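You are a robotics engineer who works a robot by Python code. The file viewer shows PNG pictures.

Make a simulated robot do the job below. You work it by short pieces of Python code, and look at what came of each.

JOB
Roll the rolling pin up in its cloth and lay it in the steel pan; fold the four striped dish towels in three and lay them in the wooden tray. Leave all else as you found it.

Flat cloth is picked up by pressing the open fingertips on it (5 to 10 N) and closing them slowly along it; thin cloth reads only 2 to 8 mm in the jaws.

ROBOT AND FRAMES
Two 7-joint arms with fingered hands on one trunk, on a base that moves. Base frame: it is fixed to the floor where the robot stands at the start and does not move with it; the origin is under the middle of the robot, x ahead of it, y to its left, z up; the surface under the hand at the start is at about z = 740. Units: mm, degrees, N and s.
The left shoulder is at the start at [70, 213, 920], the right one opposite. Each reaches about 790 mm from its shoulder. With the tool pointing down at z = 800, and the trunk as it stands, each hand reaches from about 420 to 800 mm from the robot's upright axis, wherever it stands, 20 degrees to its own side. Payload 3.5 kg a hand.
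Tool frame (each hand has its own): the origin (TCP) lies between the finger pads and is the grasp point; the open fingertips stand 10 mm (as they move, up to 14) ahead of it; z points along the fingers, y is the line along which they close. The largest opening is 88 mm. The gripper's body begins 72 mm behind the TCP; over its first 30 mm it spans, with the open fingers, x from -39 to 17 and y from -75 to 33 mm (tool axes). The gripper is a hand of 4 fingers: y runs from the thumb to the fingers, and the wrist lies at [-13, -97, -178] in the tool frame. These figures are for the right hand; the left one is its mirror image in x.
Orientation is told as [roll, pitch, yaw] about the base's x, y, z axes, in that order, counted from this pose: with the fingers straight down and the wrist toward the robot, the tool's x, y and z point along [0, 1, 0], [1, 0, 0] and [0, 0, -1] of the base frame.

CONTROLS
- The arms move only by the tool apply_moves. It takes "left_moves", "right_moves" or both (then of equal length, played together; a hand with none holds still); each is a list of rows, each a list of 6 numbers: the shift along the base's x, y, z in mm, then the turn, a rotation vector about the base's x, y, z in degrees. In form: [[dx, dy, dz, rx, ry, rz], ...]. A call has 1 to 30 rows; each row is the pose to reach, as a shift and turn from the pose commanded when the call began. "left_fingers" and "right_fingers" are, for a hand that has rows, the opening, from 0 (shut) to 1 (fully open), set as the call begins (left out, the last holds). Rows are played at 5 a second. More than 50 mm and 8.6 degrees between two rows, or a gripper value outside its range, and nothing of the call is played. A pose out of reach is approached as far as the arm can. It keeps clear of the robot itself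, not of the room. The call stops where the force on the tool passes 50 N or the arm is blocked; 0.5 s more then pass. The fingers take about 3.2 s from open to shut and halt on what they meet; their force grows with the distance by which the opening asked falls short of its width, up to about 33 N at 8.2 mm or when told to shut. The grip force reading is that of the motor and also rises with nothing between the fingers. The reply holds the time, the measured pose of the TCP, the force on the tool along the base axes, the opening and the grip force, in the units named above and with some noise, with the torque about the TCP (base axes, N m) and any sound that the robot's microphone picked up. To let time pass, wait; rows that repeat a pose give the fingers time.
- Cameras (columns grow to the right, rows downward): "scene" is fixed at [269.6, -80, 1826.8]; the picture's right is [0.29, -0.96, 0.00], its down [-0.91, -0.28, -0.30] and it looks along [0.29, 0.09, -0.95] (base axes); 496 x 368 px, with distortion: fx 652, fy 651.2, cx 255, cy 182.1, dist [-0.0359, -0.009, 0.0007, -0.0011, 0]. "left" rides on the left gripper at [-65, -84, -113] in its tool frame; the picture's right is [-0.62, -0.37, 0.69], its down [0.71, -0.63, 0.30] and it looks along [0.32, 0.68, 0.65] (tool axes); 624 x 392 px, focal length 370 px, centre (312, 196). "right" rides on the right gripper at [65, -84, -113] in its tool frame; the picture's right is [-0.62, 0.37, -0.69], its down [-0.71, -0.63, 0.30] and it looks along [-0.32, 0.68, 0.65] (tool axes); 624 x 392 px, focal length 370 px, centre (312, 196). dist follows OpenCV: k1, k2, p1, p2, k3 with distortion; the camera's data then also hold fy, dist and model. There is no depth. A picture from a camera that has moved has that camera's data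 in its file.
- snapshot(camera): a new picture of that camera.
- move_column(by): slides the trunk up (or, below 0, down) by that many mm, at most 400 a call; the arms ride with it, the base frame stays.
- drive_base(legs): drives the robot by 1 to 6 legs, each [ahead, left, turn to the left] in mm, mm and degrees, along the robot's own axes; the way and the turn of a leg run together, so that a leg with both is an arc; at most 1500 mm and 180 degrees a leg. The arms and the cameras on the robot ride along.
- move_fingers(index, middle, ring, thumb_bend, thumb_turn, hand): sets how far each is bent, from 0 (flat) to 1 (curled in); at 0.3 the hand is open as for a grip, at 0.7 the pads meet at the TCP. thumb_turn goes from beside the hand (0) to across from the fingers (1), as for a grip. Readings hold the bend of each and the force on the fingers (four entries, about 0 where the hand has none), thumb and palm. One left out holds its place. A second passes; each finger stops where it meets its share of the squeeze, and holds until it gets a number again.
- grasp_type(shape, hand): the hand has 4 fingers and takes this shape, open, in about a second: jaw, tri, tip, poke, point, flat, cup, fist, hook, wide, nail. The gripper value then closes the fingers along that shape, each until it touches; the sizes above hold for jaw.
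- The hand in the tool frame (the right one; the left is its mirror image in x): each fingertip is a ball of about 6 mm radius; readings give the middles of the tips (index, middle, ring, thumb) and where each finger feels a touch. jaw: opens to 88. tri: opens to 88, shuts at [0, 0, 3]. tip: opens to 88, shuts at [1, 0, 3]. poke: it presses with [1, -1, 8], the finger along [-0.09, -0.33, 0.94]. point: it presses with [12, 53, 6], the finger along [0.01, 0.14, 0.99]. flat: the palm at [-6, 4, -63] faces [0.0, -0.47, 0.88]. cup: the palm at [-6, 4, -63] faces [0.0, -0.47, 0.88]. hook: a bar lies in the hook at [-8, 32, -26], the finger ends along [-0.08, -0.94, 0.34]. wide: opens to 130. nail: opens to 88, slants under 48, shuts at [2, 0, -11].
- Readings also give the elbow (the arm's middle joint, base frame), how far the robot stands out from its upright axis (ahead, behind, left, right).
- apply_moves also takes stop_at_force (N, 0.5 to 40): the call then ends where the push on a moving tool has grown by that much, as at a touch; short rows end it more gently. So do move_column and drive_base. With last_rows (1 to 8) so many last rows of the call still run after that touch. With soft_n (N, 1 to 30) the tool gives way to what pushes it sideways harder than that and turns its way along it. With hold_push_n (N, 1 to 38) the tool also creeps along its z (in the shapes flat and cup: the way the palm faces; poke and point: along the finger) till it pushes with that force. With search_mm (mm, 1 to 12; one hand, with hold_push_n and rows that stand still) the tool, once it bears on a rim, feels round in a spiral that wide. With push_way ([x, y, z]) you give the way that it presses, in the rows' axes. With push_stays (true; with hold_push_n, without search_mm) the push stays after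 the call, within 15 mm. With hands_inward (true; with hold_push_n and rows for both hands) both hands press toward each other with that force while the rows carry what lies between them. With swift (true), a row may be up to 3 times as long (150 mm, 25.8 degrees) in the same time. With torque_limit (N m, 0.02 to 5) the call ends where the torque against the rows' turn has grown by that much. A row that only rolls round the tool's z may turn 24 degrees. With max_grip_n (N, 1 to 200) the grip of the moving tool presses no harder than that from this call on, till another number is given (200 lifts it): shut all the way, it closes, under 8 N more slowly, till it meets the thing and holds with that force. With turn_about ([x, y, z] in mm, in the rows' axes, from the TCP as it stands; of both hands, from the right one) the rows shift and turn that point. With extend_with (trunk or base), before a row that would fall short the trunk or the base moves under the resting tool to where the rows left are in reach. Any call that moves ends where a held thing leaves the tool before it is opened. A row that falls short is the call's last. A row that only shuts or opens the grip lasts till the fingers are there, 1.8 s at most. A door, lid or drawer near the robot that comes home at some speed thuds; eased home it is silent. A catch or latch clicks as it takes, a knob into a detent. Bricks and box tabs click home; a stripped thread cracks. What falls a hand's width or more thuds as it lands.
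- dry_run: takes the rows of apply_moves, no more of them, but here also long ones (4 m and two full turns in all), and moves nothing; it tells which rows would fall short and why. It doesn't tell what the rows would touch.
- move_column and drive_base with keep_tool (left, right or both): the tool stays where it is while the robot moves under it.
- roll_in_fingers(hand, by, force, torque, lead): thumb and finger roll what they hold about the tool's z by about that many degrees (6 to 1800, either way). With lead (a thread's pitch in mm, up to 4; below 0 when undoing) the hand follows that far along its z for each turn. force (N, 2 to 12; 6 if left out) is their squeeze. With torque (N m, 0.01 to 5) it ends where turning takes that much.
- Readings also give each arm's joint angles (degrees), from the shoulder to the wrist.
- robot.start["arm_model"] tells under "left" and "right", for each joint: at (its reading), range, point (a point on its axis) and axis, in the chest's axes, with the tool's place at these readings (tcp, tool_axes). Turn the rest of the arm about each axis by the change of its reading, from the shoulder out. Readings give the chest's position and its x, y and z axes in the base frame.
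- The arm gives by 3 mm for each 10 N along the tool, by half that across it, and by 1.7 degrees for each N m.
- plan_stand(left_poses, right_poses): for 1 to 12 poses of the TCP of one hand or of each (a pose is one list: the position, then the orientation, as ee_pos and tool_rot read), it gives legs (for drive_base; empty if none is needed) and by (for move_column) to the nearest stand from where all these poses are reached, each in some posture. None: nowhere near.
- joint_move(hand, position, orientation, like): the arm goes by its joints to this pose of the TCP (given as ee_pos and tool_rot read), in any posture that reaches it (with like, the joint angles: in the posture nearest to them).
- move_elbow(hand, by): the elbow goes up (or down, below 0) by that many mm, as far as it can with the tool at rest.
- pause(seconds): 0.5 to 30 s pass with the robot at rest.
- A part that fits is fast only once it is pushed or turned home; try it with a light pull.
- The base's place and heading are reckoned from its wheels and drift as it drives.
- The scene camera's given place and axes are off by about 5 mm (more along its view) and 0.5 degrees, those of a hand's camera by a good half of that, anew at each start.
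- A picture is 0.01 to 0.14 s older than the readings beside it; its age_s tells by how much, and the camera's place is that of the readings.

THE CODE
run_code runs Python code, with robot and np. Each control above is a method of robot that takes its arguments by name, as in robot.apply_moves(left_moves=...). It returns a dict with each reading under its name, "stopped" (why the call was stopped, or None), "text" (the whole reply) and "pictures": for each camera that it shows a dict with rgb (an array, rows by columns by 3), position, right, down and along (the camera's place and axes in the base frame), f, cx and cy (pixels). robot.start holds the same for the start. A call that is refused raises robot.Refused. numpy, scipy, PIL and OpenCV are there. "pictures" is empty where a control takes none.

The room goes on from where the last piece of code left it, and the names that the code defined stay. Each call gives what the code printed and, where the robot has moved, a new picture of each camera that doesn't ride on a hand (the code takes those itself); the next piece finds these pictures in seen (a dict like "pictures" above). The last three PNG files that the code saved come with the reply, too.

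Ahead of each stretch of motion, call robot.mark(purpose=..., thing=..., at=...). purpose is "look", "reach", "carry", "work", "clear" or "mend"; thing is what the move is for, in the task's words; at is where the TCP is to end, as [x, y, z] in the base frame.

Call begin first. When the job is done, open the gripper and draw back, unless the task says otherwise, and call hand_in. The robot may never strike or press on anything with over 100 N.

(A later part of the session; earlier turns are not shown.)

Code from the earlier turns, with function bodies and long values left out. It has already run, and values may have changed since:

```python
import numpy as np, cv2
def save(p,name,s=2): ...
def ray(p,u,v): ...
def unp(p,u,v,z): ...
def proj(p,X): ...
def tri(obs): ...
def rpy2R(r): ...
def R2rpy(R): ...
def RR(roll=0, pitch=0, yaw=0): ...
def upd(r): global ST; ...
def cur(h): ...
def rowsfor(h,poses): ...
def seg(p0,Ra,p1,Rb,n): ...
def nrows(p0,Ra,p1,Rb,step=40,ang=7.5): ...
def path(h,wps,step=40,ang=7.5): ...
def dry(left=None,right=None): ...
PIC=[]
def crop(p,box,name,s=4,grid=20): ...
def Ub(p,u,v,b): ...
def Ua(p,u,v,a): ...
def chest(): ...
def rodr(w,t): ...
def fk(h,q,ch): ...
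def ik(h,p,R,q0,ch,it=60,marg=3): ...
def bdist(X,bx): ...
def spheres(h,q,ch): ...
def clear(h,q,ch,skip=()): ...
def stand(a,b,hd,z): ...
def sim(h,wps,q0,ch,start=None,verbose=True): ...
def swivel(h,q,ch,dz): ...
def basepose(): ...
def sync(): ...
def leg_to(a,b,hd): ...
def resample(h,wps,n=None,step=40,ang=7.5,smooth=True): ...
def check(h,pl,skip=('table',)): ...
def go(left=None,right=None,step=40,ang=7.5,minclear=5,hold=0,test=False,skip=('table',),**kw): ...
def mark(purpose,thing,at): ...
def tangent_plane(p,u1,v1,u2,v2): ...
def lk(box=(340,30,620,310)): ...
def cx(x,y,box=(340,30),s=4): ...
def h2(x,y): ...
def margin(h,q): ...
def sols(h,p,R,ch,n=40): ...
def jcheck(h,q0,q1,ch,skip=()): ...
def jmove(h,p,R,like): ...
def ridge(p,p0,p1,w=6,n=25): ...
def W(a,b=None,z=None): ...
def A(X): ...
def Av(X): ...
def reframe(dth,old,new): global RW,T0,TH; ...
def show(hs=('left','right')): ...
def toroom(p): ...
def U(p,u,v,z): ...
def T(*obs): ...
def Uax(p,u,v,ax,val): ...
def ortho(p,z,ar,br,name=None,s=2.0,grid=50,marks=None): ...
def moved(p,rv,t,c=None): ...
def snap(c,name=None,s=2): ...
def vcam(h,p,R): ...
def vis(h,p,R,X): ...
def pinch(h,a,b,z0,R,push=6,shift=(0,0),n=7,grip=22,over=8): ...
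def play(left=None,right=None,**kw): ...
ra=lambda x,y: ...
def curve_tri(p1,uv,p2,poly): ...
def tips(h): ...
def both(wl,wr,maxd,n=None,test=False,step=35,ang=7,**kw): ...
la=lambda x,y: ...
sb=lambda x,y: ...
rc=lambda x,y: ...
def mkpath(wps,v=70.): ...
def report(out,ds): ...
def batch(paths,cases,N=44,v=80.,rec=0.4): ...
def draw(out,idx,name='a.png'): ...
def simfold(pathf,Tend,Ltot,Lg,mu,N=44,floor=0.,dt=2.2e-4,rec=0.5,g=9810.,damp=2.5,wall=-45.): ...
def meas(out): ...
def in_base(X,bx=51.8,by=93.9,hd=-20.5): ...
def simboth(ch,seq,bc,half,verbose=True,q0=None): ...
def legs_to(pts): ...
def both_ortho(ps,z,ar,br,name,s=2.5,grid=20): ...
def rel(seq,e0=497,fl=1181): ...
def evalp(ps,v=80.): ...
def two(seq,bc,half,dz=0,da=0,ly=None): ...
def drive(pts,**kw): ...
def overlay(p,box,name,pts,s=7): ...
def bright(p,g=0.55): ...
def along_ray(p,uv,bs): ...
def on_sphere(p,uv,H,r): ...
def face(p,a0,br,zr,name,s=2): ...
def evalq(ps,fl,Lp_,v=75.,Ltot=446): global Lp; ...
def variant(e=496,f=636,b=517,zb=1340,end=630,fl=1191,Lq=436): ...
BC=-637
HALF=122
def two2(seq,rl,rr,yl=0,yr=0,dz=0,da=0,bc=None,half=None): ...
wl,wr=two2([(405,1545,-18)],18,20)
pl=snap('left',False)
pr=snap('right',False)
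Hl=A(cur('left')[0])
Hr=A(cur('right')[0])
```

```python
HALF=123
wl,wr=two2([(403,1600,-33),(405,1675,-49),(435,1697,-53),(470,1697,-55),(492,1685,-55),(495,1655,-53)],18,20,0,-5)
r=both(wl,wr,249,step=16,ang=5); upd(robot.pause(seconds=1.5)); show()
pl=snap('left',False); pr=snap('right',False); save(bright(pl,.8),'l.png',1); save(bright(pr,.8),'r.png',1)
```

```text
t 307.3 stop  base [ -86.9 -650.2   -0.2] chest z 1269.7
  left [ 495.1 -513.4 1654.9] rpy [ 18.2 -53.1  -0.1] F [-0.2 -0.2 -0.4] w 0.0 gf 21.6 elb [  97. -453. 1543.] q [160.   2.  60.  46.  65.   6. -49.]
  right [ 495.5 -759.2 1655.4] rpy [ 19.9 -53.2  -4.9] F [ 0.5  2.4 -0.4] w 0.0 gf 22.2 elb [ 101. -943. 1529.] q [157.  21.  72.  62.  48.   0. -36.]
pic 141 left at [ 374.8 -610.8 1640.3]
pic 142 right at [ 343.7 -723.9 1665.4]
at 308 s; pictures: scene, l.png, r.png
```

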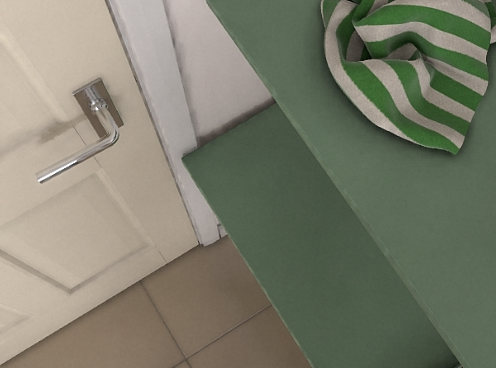

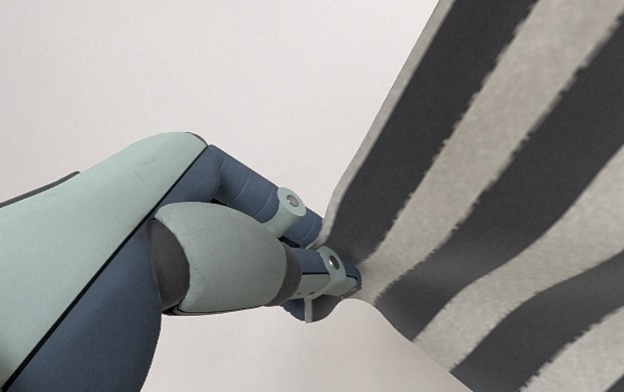

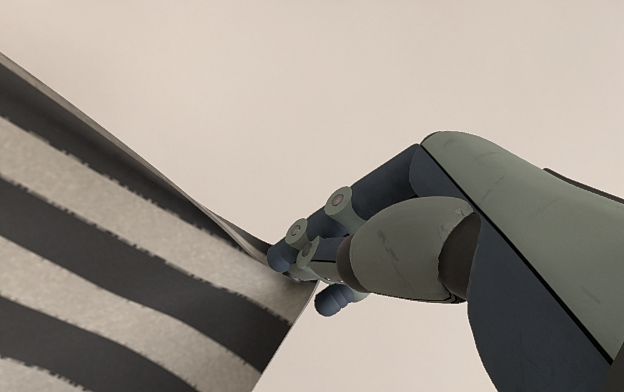

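```python
pl=snap('left',False); pr=snap('right',False)
Hl=A(cur('left')[0]); Hr=A(cur('right')[0])
crop(bright(pl),(340,270,500,392),'c1.png',5); crop(bright(pr),(200,270,360,392),'c2.png',5)
for uv,m in (((375,308),46),((413,340),68),((449,372),86)):
    print('L',uv,m,np.round(on_sphere(pl,uv,Hl,np.hypot(m-14,16)*0.97)-Hl))
for uv,m in (((292,321),46),((266,365),68),((252,390),86)):
    print('R',uv,m,np.round(on_sphere(pr,uv,Hr,np.hypot(m-10,14)*0.97)-Hr))
```

```text
pic 143 left at [ 374.9 -610.8 1640.3]
pic 144 right at [ 343.8 -724.  1665.4]
L (375, 308) 46 [ 16.  17. -26.]
L (413, 340) 68 [ 18.  21. -47.]
L (449, 372) 86 [ 16.  22. -66.]
R (292, 321) 46 [ 21. -20. -24.]
R (266, 365) 68 [ 24. -22. -48.]
R (252, 390) 86 [ 31. -25. -64.]
at 310 s; pictures: c1.png, c2.png
```

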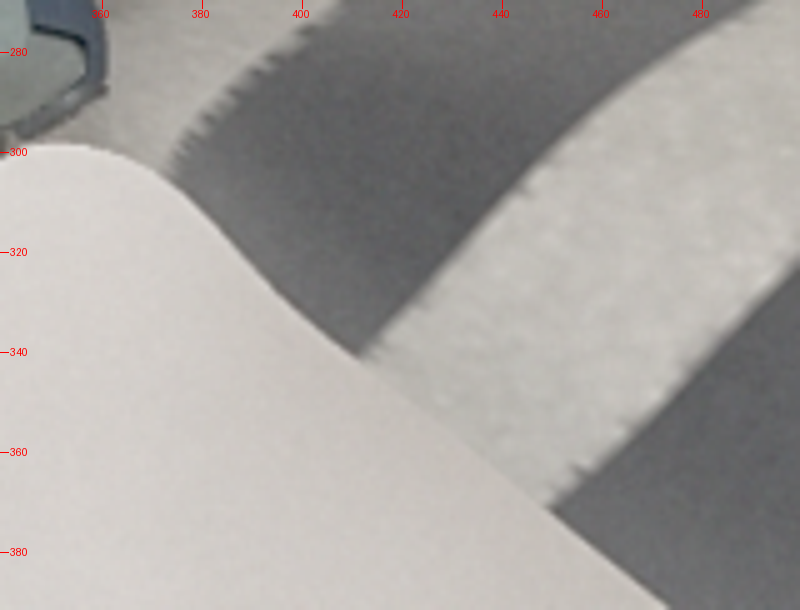

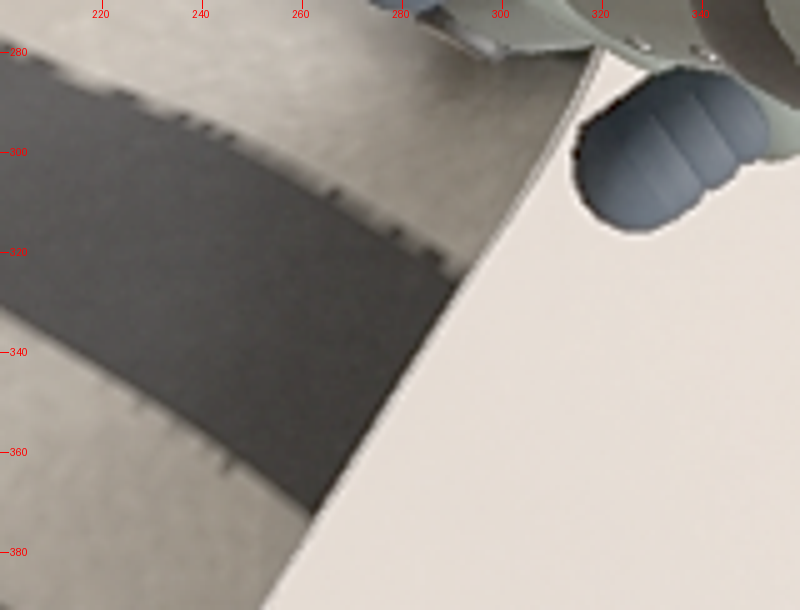

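```python
def eff(seq,k1=16,k2=12): return [(s[0]+k1*np.sin(np.radians(-s[2])),s[1]+k2*np.sin(np.radians(s[2]))**2) for s in seq]
blueP=[(492,1640,-52),(494,1604,-49),(568,1559,-47),(633,1500,-47),(637,1462,-38),(580,1408,-16),(533,1366,-2),(520,1318,-4),(545,1290,-8),(580,1255,-9),(607,1224,-8),(621,1204,-6),(630,1203,-4)]
o=evalq([eff(blueP)],1181,420)
def pathB(e=487,f=626,b=516,end=630,fl=1191,Lq=433,dzf=0):
    s=fl-1181+Lq-420; u=fl-1181
    return [(e,1630+s,-52),(e,1597+s,-50),(e+74,1552+s,-48),(f-2,1493+s+dzf,-47),(f+3,1456+s+dzf,-38),(577,1406+s,-16),(b+15,1364+s,-4),(b,1330+u,-4),(b+22,1298+u,-8),(577,1260+u,-9),(end-22,1227+u,-8),(end-8,1206+u,-6),(end,1203+u,-4)]
o=evalq([eff(pathB()),eff(pathB(f=632)),eff(pathB(f=632,dzf=-8))],1191,433)
```

```text
0 E [509. 508. 509. 507. 511. 506.] F1 [650. 648. 646. 648. 646. 648.] F2 [511. 513. 511. 515. 512. 514.] s1 [143. 143. 143. 143. 143. 143.] s2 [286. 286. 286. 286. 286. 296.] h [15. 19. 22. 19. 18. 18.]
0 E [501. 501. 495. 501. 502. 491.] F1 [645. 645. 640. 646. 642. 644.] F2 [505. 505. 505. 507. 507. 509.] s1 [148. 148. 148. 148. 148. 157.] s2 [295. 295. 295. 295. 285. 305.] h [16. 18. 22. 18. 19. 19.]
1 E [501. 501. 497. 501. 502. 492.] F1 [646. 645. 641. 646. 642. 644.] F2 [505. 506. 505. 507. 507. 509.] s1 [148. 148. 148. 148. 148. 157.] s2 [295. 295. 295. 295. 285. 305.] h [16. 18. 22. 18. 19. 19.]
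2 E [501. 501. 494. 501. 502. 491.] F1 [646. 645. 639. 646. 642. 644.] F2 [505. 505. 505. 507. 507. 509.] s1 [148. 148. 148. 148. 148. 157.] s2 [295. 295. 295. 295. 285. 305.] h [16. 18. 22. 18. 19. 19.]
at 310 s; pictures: none, as the robot has not moved
```

```python
mark('work','black striped dish towel',(531,BC,1383))
seq=[(488,1640,-52,18,20,0,-5),(487,1620,-50,18,20,0,-5),(561,1575,-48,18,20,0,-5),(628,1514,-47,18,20,0,-5),(633,1476,-38,18,20,0,-5),(577,1423,-16,14,16,0,5),(531,1383,-3,8,10,-12,22)]
wl,wr=two2(seq,0,0)
if both(wl,wr,249,step=15,test=True):
    r=both(wl,wr,249,step=15); show()
    pl=snap('left','l.png'); pr=snap('right','r.png')
    both_ortho([pl,pr],1193,(450,690),(-830,-440),'o.png')
```

```text
27 rows, dist 246 246 (np.float64(0.2947585464913515), (118, 'bwall', 'palm'), array([137.,   3.,  63.,  35.,  78., -27., -71.])) (np.float64(0.2779601342735009), (116, 'bwall', 'palm'), array([138.,   9.,  53.,  42.,  56., -51., -56.])) every row is in reach
t 316.3 stop  base [ -86.8 -650.2   -0.2] chest z 1269.5
  left [ 531.6 -513.4 1382.4] rpy [  8.1  -3.2 -11.7] F [-0.  -0.9 -0.2] w 0.0 gf 21.8 elb [ 177. -435. 1493.] q [142.   5.  52.  47.  68. -34. -59.]
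  right [ 531.1 -759.7 1383.2] rpy [10.  -2.9 21.9] F [-0.4  1.1  0. ] w 0.0 gf 22.3 elb [ 190. -889. 1479.] q [138.  10.  54.  42.  57. -50. -57.]
pic 145 left at [ 427.8 -574.6 1480.6]
pic 146 right at [ 430.6 -752.3 1501.8]
at 317 s; pictures: scene, l.png, r.png, o.png
```

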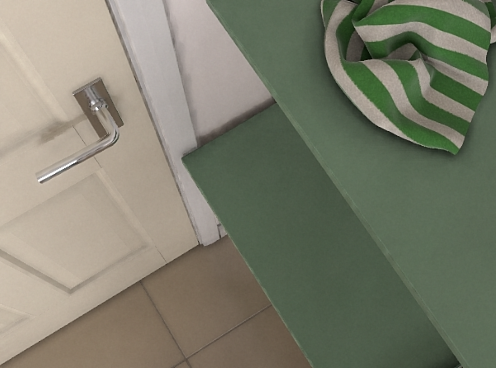

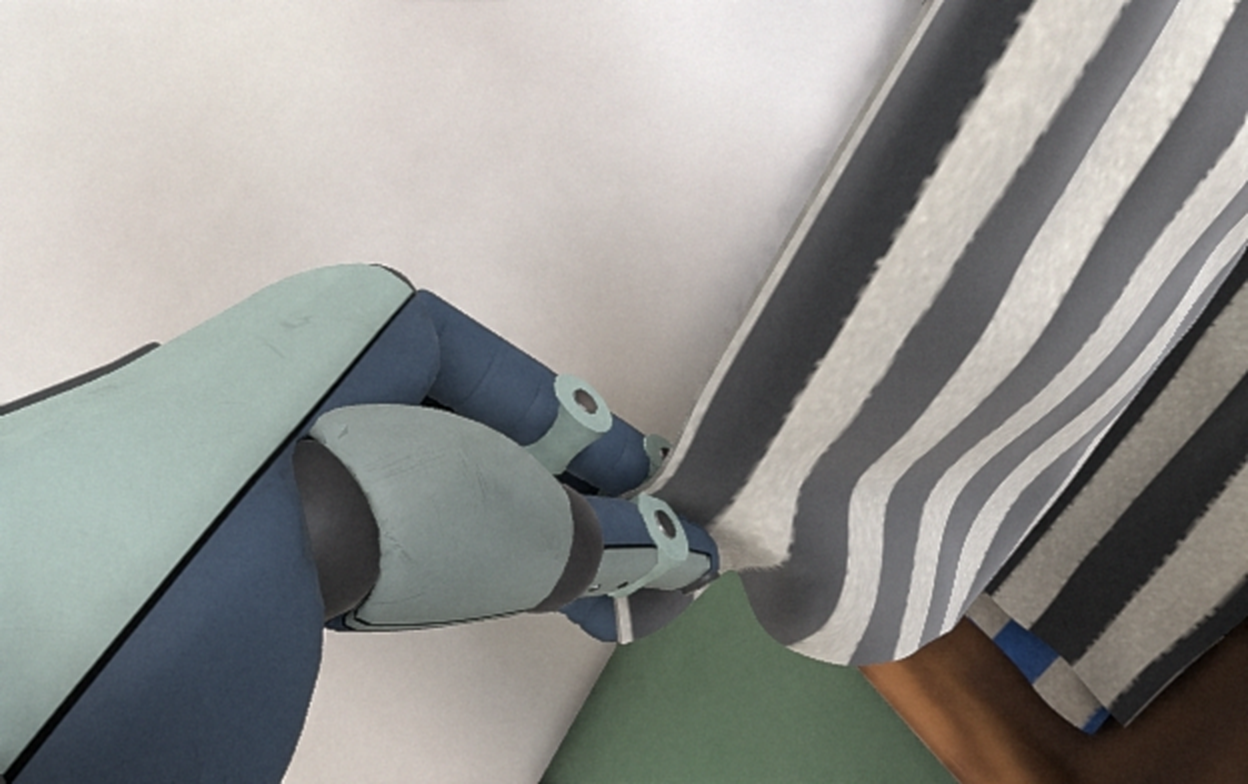

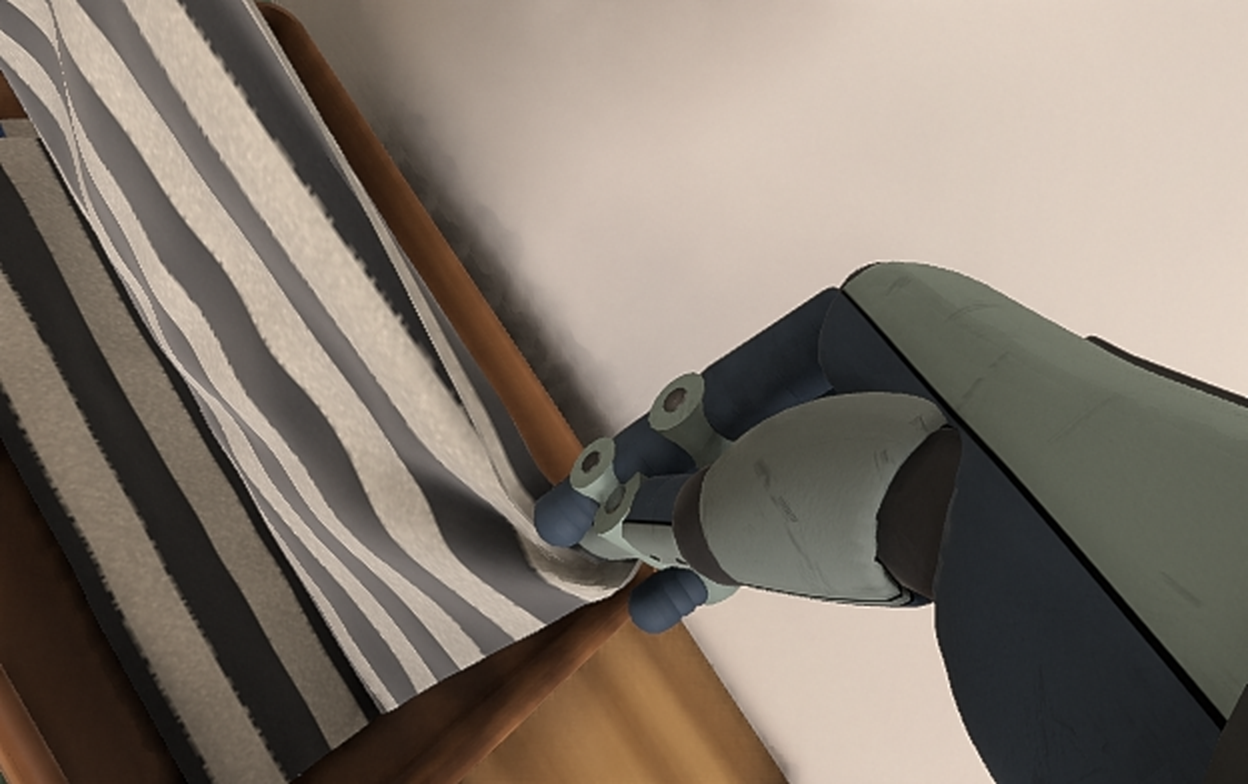

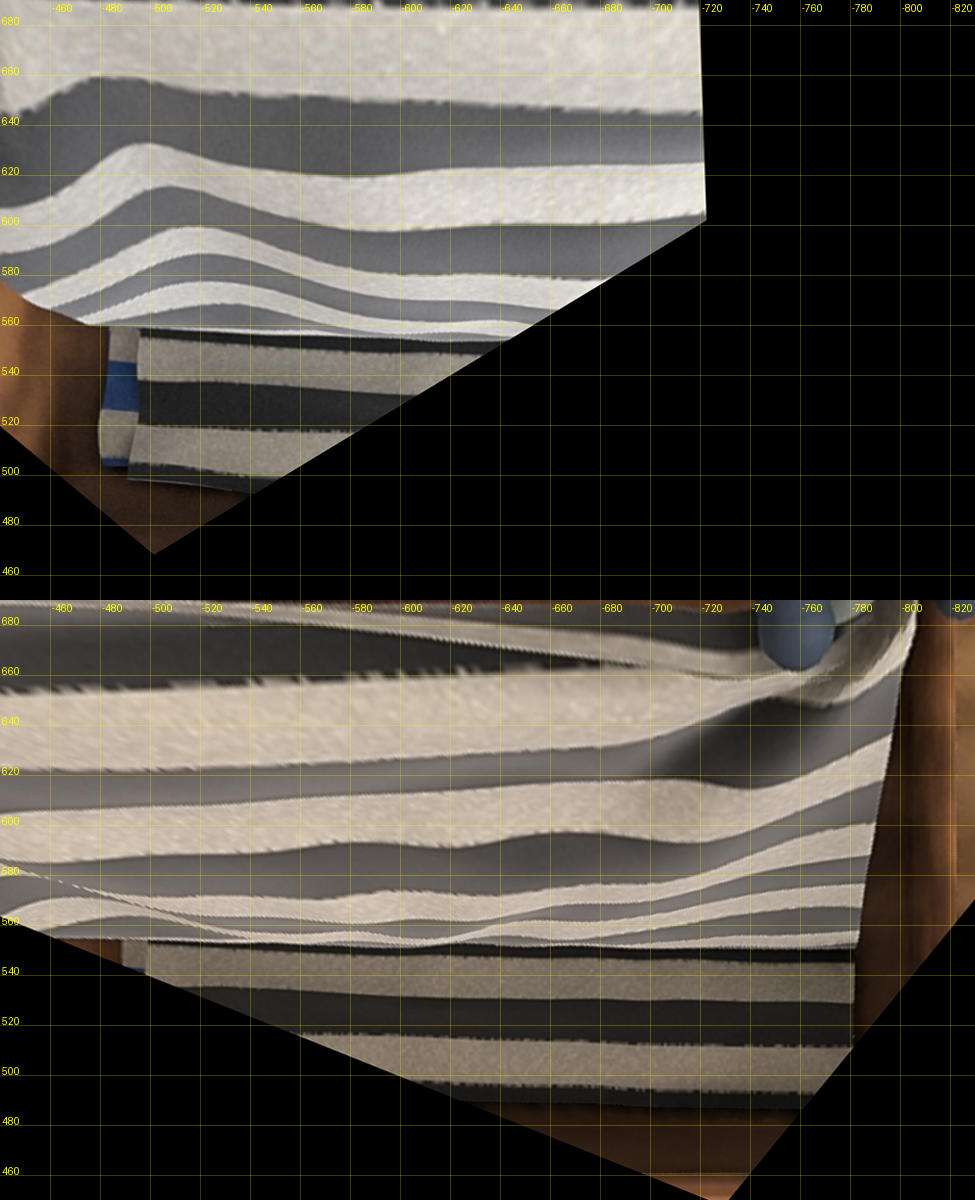

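```python
def profile(p,z,b,a0,a1):
    a=np.arange(a0,a1,.5); out=[]
    for bb in (b-4,b-2,b,b+2,b+4):
        uv=proj(p,np.stack([a,np.full_like(a,bb),np.full_like(a,z)],1)).astype(np.float32)
        out.append(cv2.remap(p['rgb'],uv[None,:,0],uv[None,:,1],cv2.INTER_LINEAR)[0,:,0].astype(float))
    g=np.mean(out,0); d=np.gradient(np.convolve(g,np.ones(3)/3,'same'))
    from scipy.signal import find_peaks
    return [(float(a[i]),'+' if d[i]>0 else '-') for i in find_peaks(abs(d),height=3.5,distance=8)[0]]
print('black R',profile(pr,1193,-740,480,570)); print('black R',profile(pr,1193,-640,480,570)); print('black L',profile(pl,1193,-510,480,570))
print('blue bottom',profile(PIC[81],1183,-560,490,570),profile(PIC[80],1183,-520,490,580))
print('blue top',profile(PIC[89],1190,-720,495,665),profile(PIC[88],1190,-540,495,665))
```

```text
black R [(493.5, '+'), (511.5, '-'), (529.5, '+'), (545.0, '-'), (551.0, '+'), (556.0, '-'), (565.0, '+')]
black R [(482.5, '+'), (496.5, '+'), (514.0, '-'), (531.0, '+'), (547.5, '-'), (552.0, '+'), (556.0, '+'), (563.5, '+')]
black L [(496.5, '+'), (504.0, '+'), (519.5, '-'), (537.5, '+'), (554.0, '-'), (558.0, '+'), (566.5, '+')]
blue bottom [(492.5, '+'), (501.5, '-'), (508.5, '+'), (526.0, '-'), (537.5, '+'), (551.0, '+')] [(501.5, '-'), (509.0, '+'), (526.5, '-'), (548.0, '+'), (559.5, '+')]
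blue top [(499.0, '+'), (503.0, '+'), (507.0, '+'), (516.0, '-'), (534.5, '+'), (550.5, '-'), (570.0, '+'), (588.0, '-'), (608.0, '+'), (626.5, '-'), (651.5, '+'), (655.5, '-')] [(497.0, '+'), (507.0, '+'), (522.0, '-'), (540.5, '+'), (557.5, '-'), (579.5, '+'), (598.0, '-'), (619.5, '+'), (635.0, '-')]
at 317 s; pictures: none, as the robot has not moved
```

```python
mark('work','black striped dish towel',(622,BC,1224))
seq=[(514,1345,-4,8,10,-6,14),(536,1312,-8,8,10,0,10),(573,1274,-9,8,10,0,8),(602,1244,-8,6,8,0,6),(620,1226,-6,4,6,0,6)]
wl,wr=two2(seq,0,0,da=1)
if both(wl,wr,249,step=13,test=True,skip=('tray','shelf')):
    r=both(wl,wr,249,step=13,skip=('tray','shelf')); show()
    pl=snap('left','l.png'); pr=snap('right','r.png')
    both_ortho([pl,pr],1208,(450,690),(-830,-440),'o.png')
```

```text
16 rows, dist 246 246 (np.float64(0.27497707579864034), (52, 'trayL', 'palm'), array([121.,   5.,  53.,  45.,  56., -14., -44.])) (np.float64(0.28244540942730867), (40, 'trayR', 'palm'), array([119.,  10.,  60.,  48.,  50., -17., -45.])) every row is in reach
t 320.8 stop  base [ -86.8 -650.2   -0.2] chest z 1269.3
  left [ 622.2 -513.6 1224. ] rpy [ 4.2 -5.9 -0.3] F [ 0.4 -1.4 -0.6] w 0.0 gf 22.2 elb [ 242. -432. 1411.] q [122.   6.  53.  47.  56. -14. -43.]
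  right [ 620.2 -759.  1225.8] rpy [ 5.9 -5.9  6.4] F [-0.4  1.5 -0.5] w 0.0 gf 21.9 elb [ 242. -894. 1408.] q [121.  10.  58.  50.  49. -18. -43.]
pic 147 left at [ 525.5 -587.2 1324.7]
pic 148 right at [ 516.8 -717.4 1336.9]
at 321 s; pictures: scene, l.png, r.png, o.png
```

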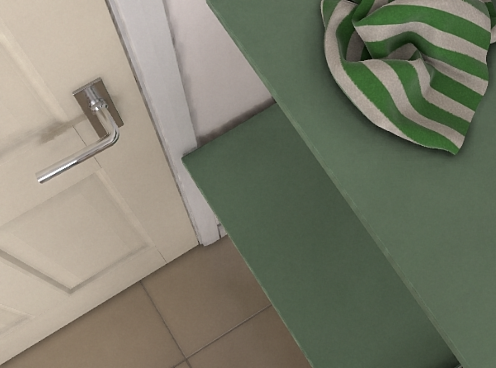

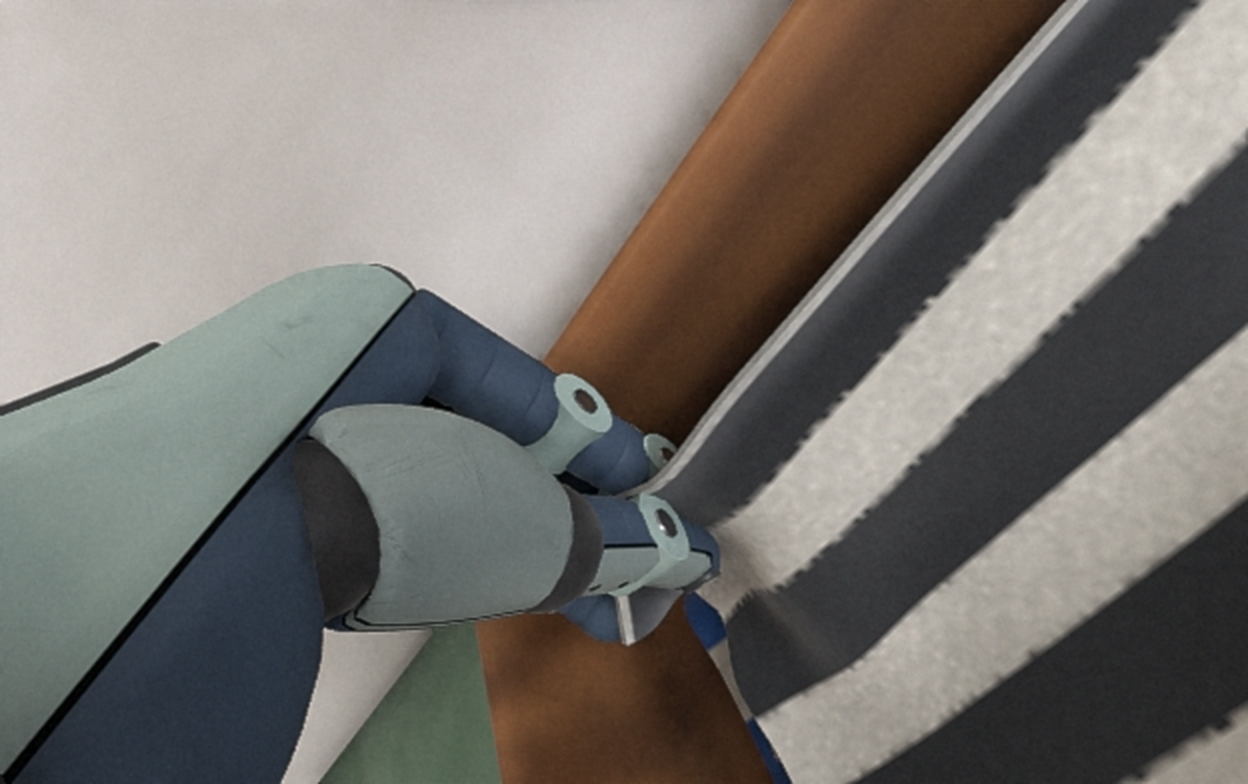

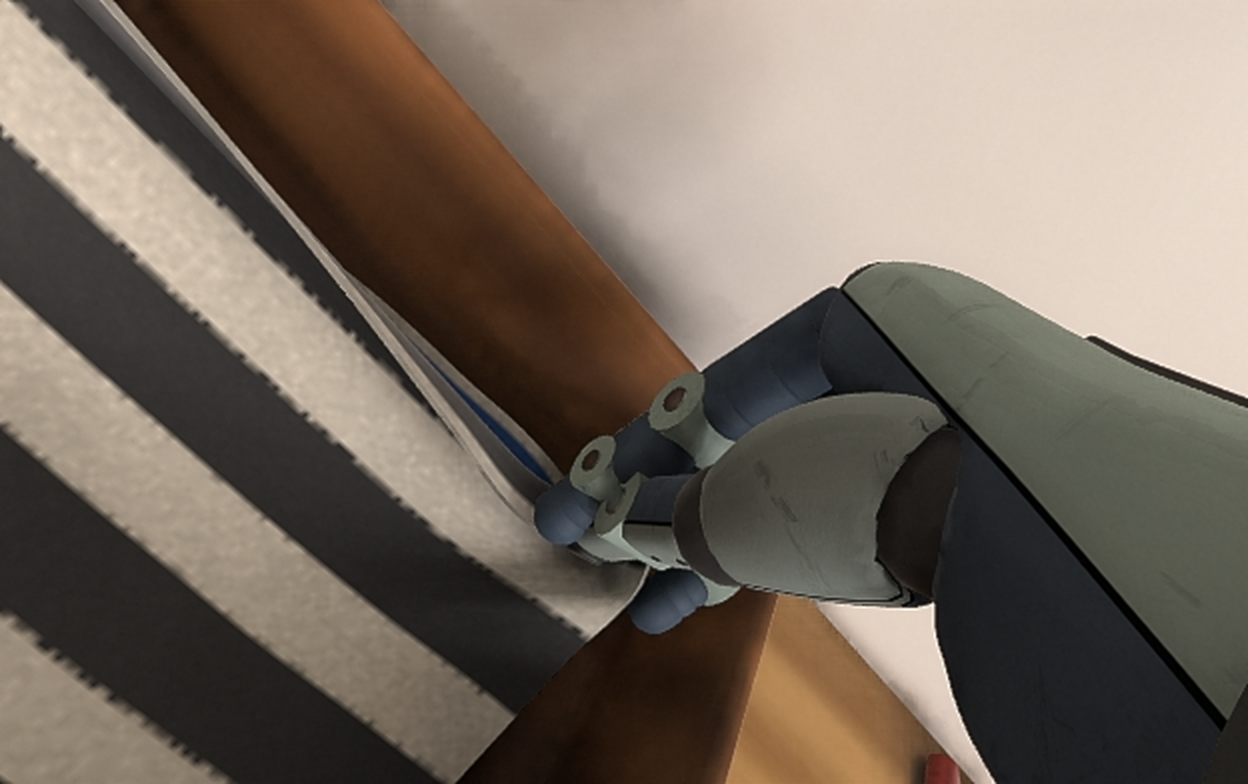

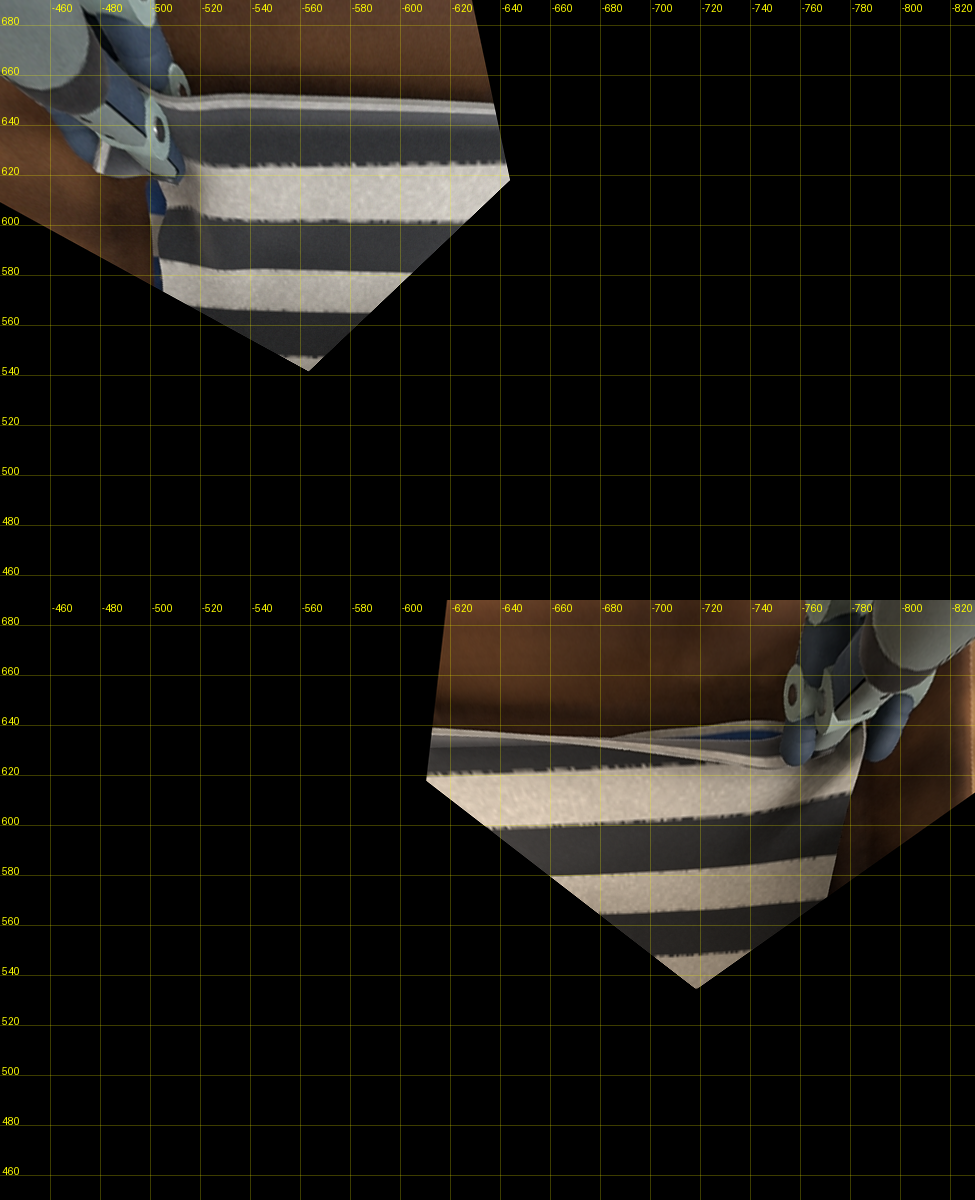

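```python
mark('clear','black striped dish towel',(560,-640,1380))
hl=[(W(623,BC+HALF-1,1224),RR(4,-5,0))]*4; hr=[(W(622,BC-HALF+1,1225),RR(6,-5,6))]*4
r=play(left=hl,right=hr,left_fingers=0.3,right_fingers=0.3); show()
pl=snap('left',False); pr=snap('right',False); crop(pl,(240,150,480,392),'c1.png',4); crop(pr,(144,150,384,392),'c2.png',4)
```

```text
t 322.8 stop  base [ -86.9 -650.2   -0.2] chest z 1269.4
  left [ 622.9 -514.6 1223.1] rpy [ 4.1 -5.3  0.2] F [ 0.1  0.3 -0.1] w 27.2 gf 0.0 elb [ 245. -439. 1408.] q [121.   4.  52.  44.  56. -15. -44.]
  right [ 622.3 -758.6 1225.1] rpy [ 6.  -5.1  5.9] F [-0.3 -0.4 -0.5] w 25.8 gf 0.1 elb [ 245. -883. 1404.] q [120.   9.  57.  46.  49. -20. -44.]
pic 149 left at [ 530.  -588.1 1323.6]
pic 150 right at [ 522.2 -715.8 1336.7]
at 323 s; pictures: scene, c1.png, c2.png
```

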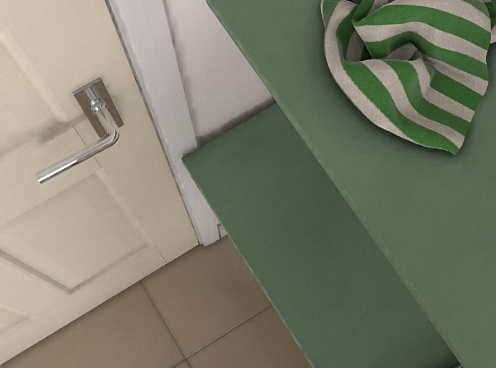

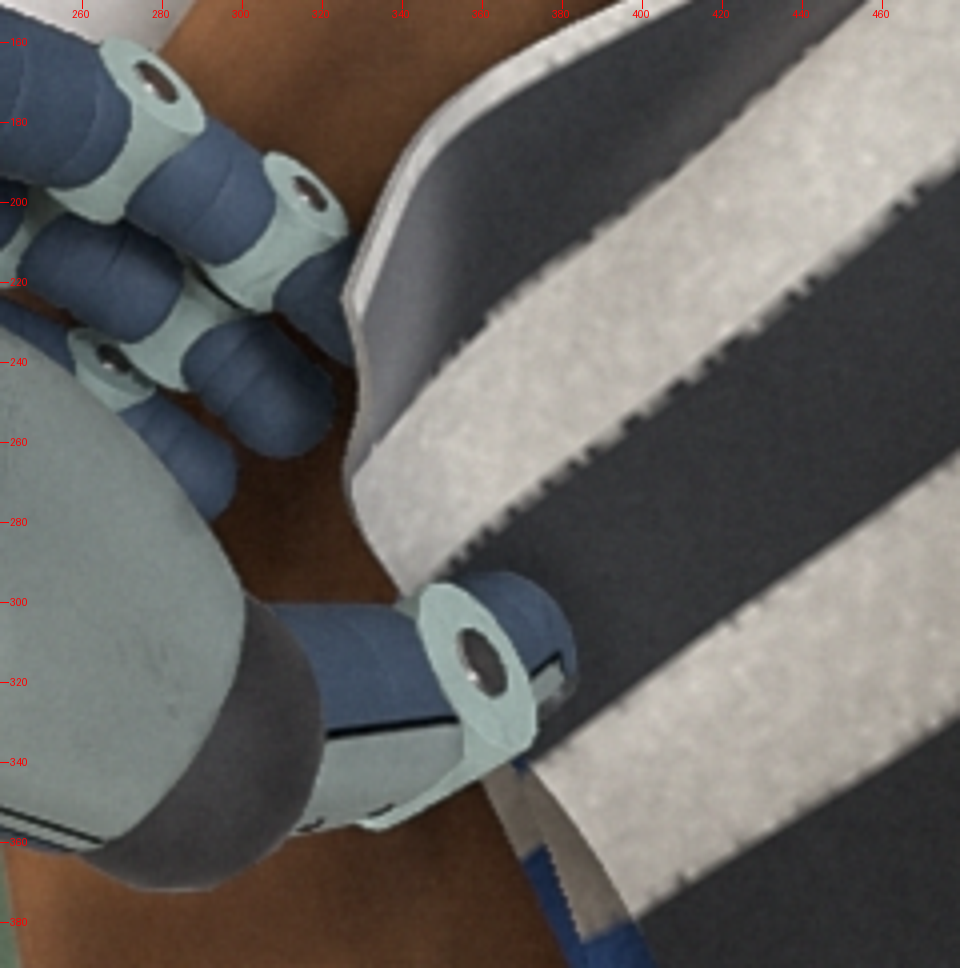

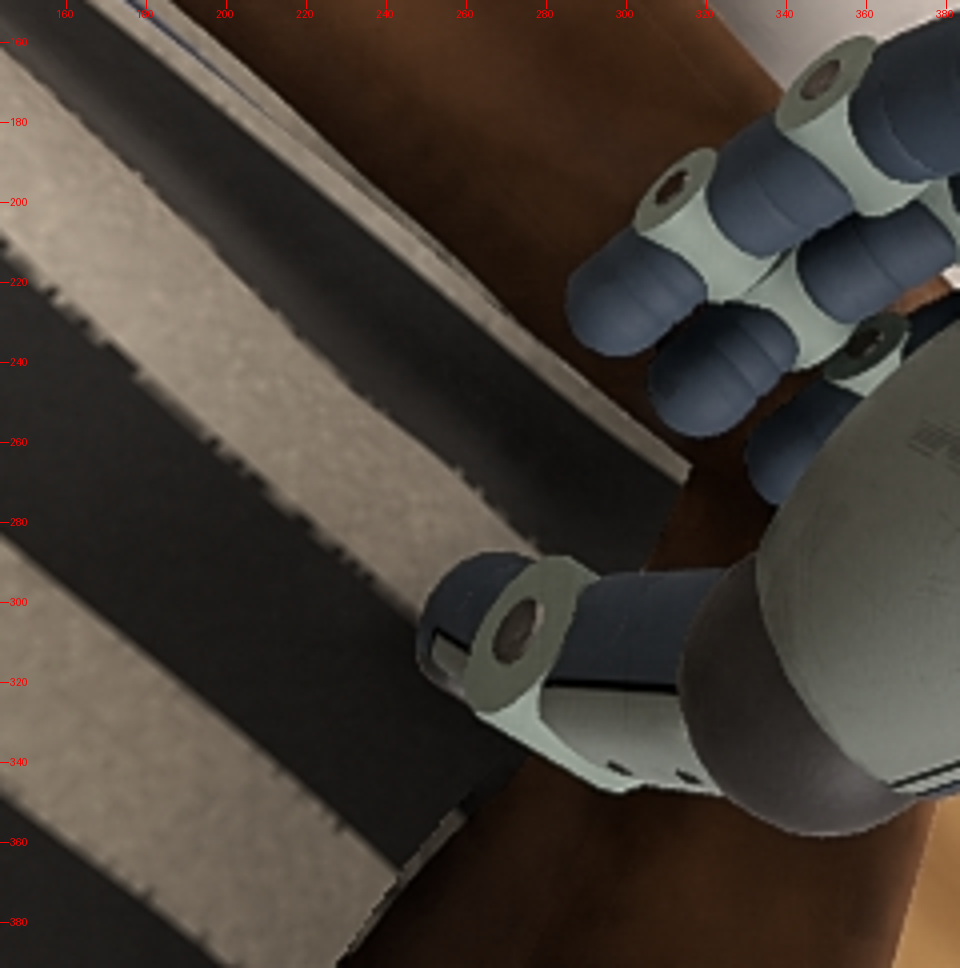

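```python
wl=[(W(631,BC+HALF+8,1232),RR(3,-4,0)),(W(632,BC+HALF+14,1265),RR(0,-3,-3)),(W(610,BC+HALF+10,1315),RR(0,-3,-15)),(W(550,BC+HALF+5,1385),RR(0,-3,-30))]
wr=[(W(624,BC-HALF+1,1236),RR(5,-4,6)),(W(622,BC-HALF+1,1265),RR(3,-3,10)),(W(605,BC-HALF,1315),RR(0,-3,18)),(W(550,BC-HALF,1385),RR(0,-3,30))]
r=both(wl,wr,280,step=22,skip=('tray','shelf')); show()
pl=snap('left','l.png'); pr=snap('right','r.png')
both_ortho([pl,pr],1208,(450,690),(-830,-440),'o.png')
```

```text
t 325.2 stop  base [ -87.  -650.2   -0.2] chest z 1270.1
  left [ 549.8 -507.8 1384.6] rpy [ -0.2  -2.8 -29.8] F [ 0.3  0.3 -0.1] w 27.2 gf 0.0 elb [ 200. -427. 1472.] q [137.   6.  42.  34.  51. -59. -67.]
  right [ 550.5 -759.6 1385.4] rpy [-0.2 -2.9 30.3] F [-0.4 -0.5 -0.1] w 25.5 gf 0.1 elb [ 199. -855. 1471.] q [137.   2.  42.  33.  49. -59. -63.]
pic 151 left at [ 440.5 -520.1 1494.2]
pic 152 right at [ 439.5 -748.3 1494.2]
at 325 s; pictures: scene, l.png, r.png, o.png
```

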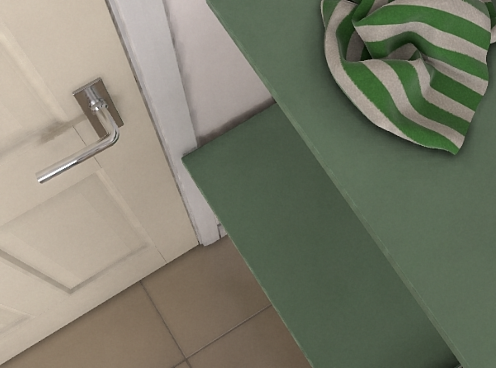

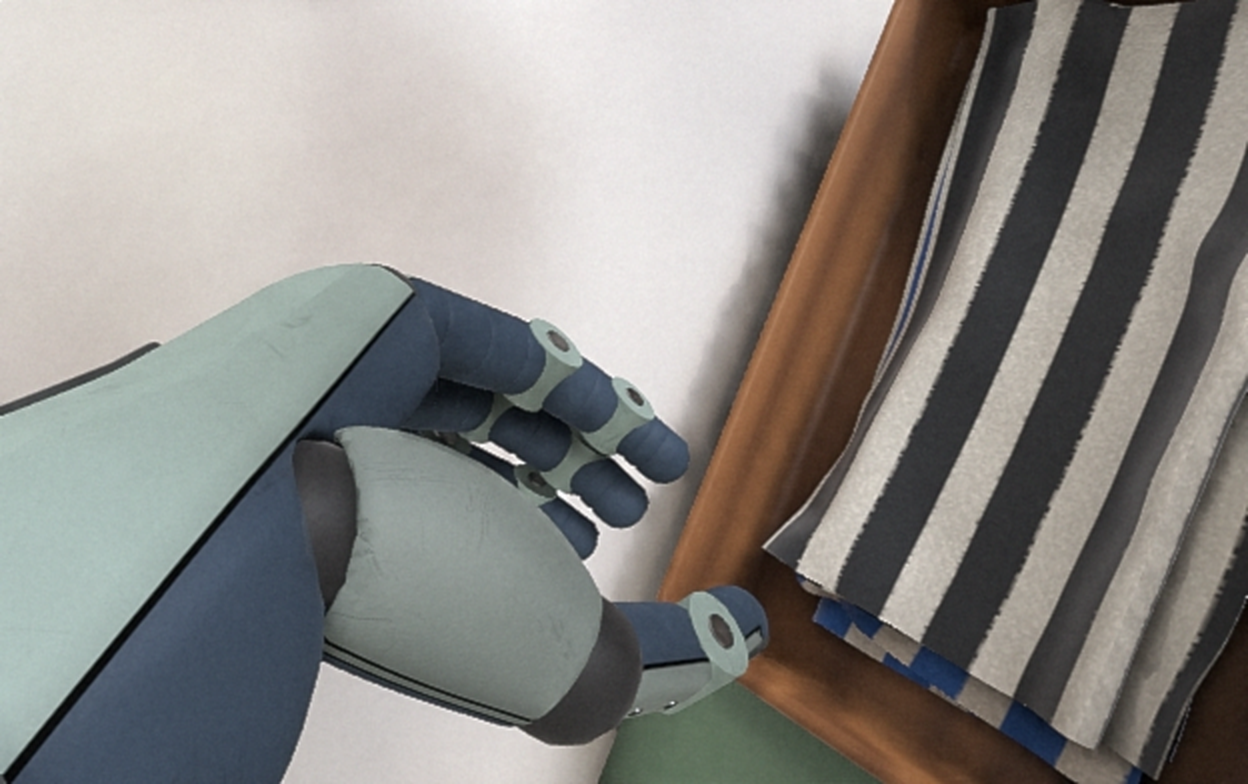

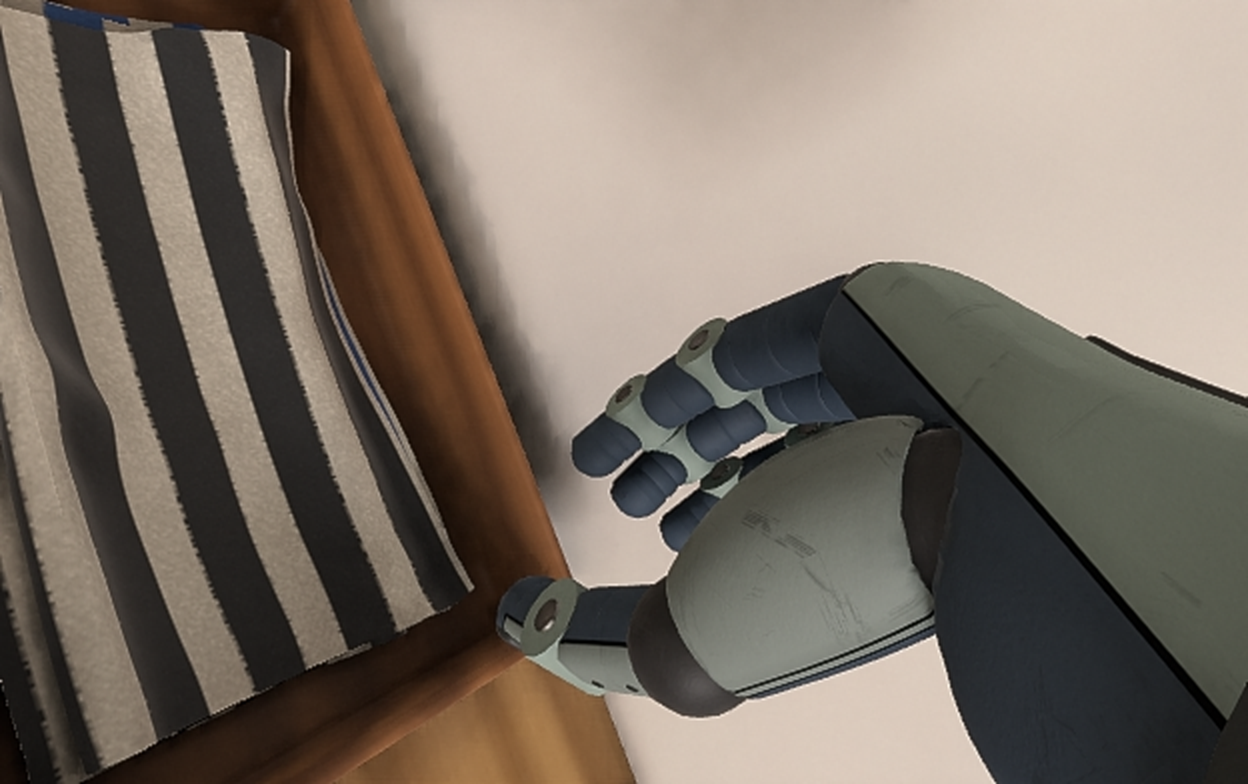

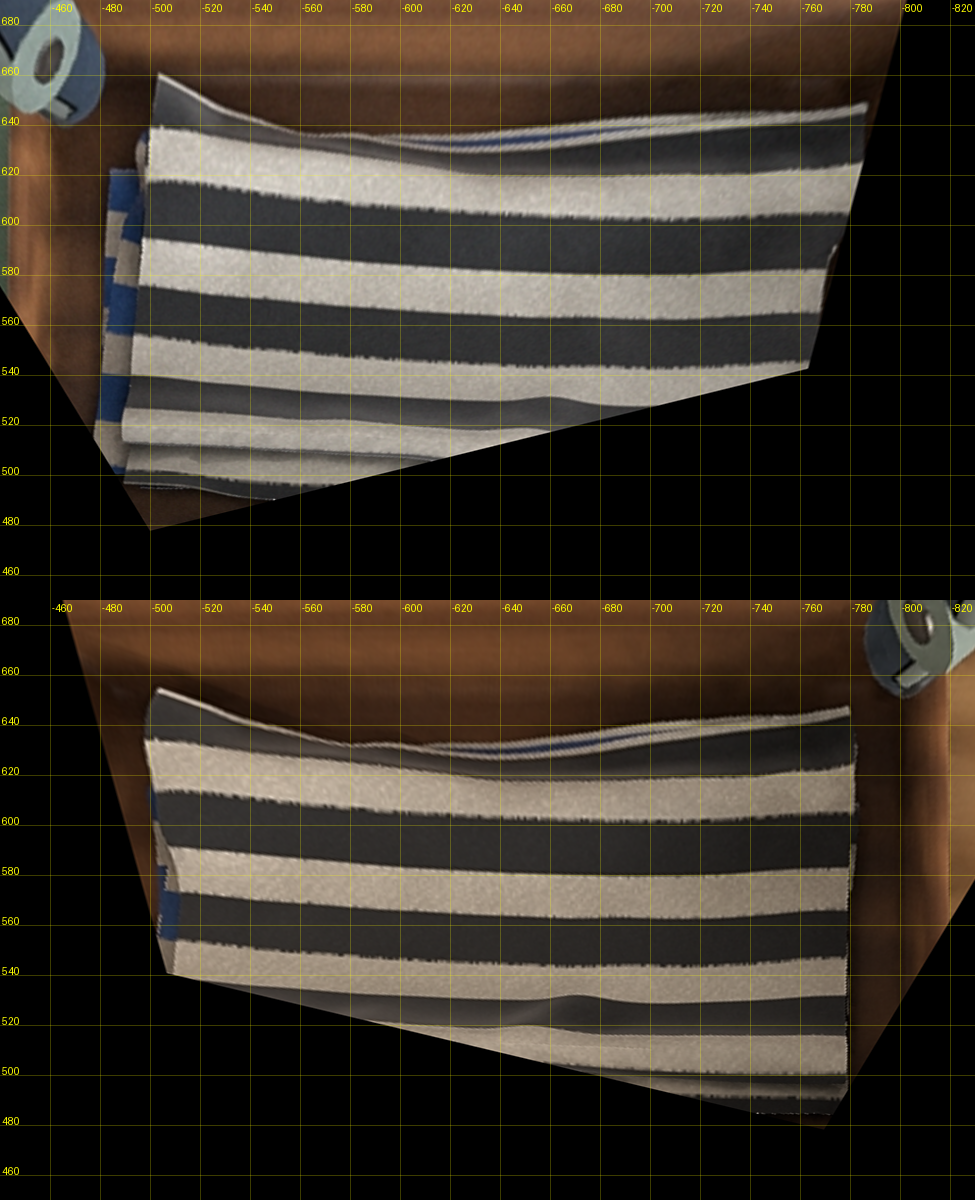

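```python
crop(PIC[121],(230,45,470,215),'c1.png',5); crop(PIC[105],(0,0,240,235),'c2.png',5); crop(PIC[51],(350,240,540,345),'c3.png',6)
```

```text
at 325 s; pictures: c1.png, c2.png, c3.png
```

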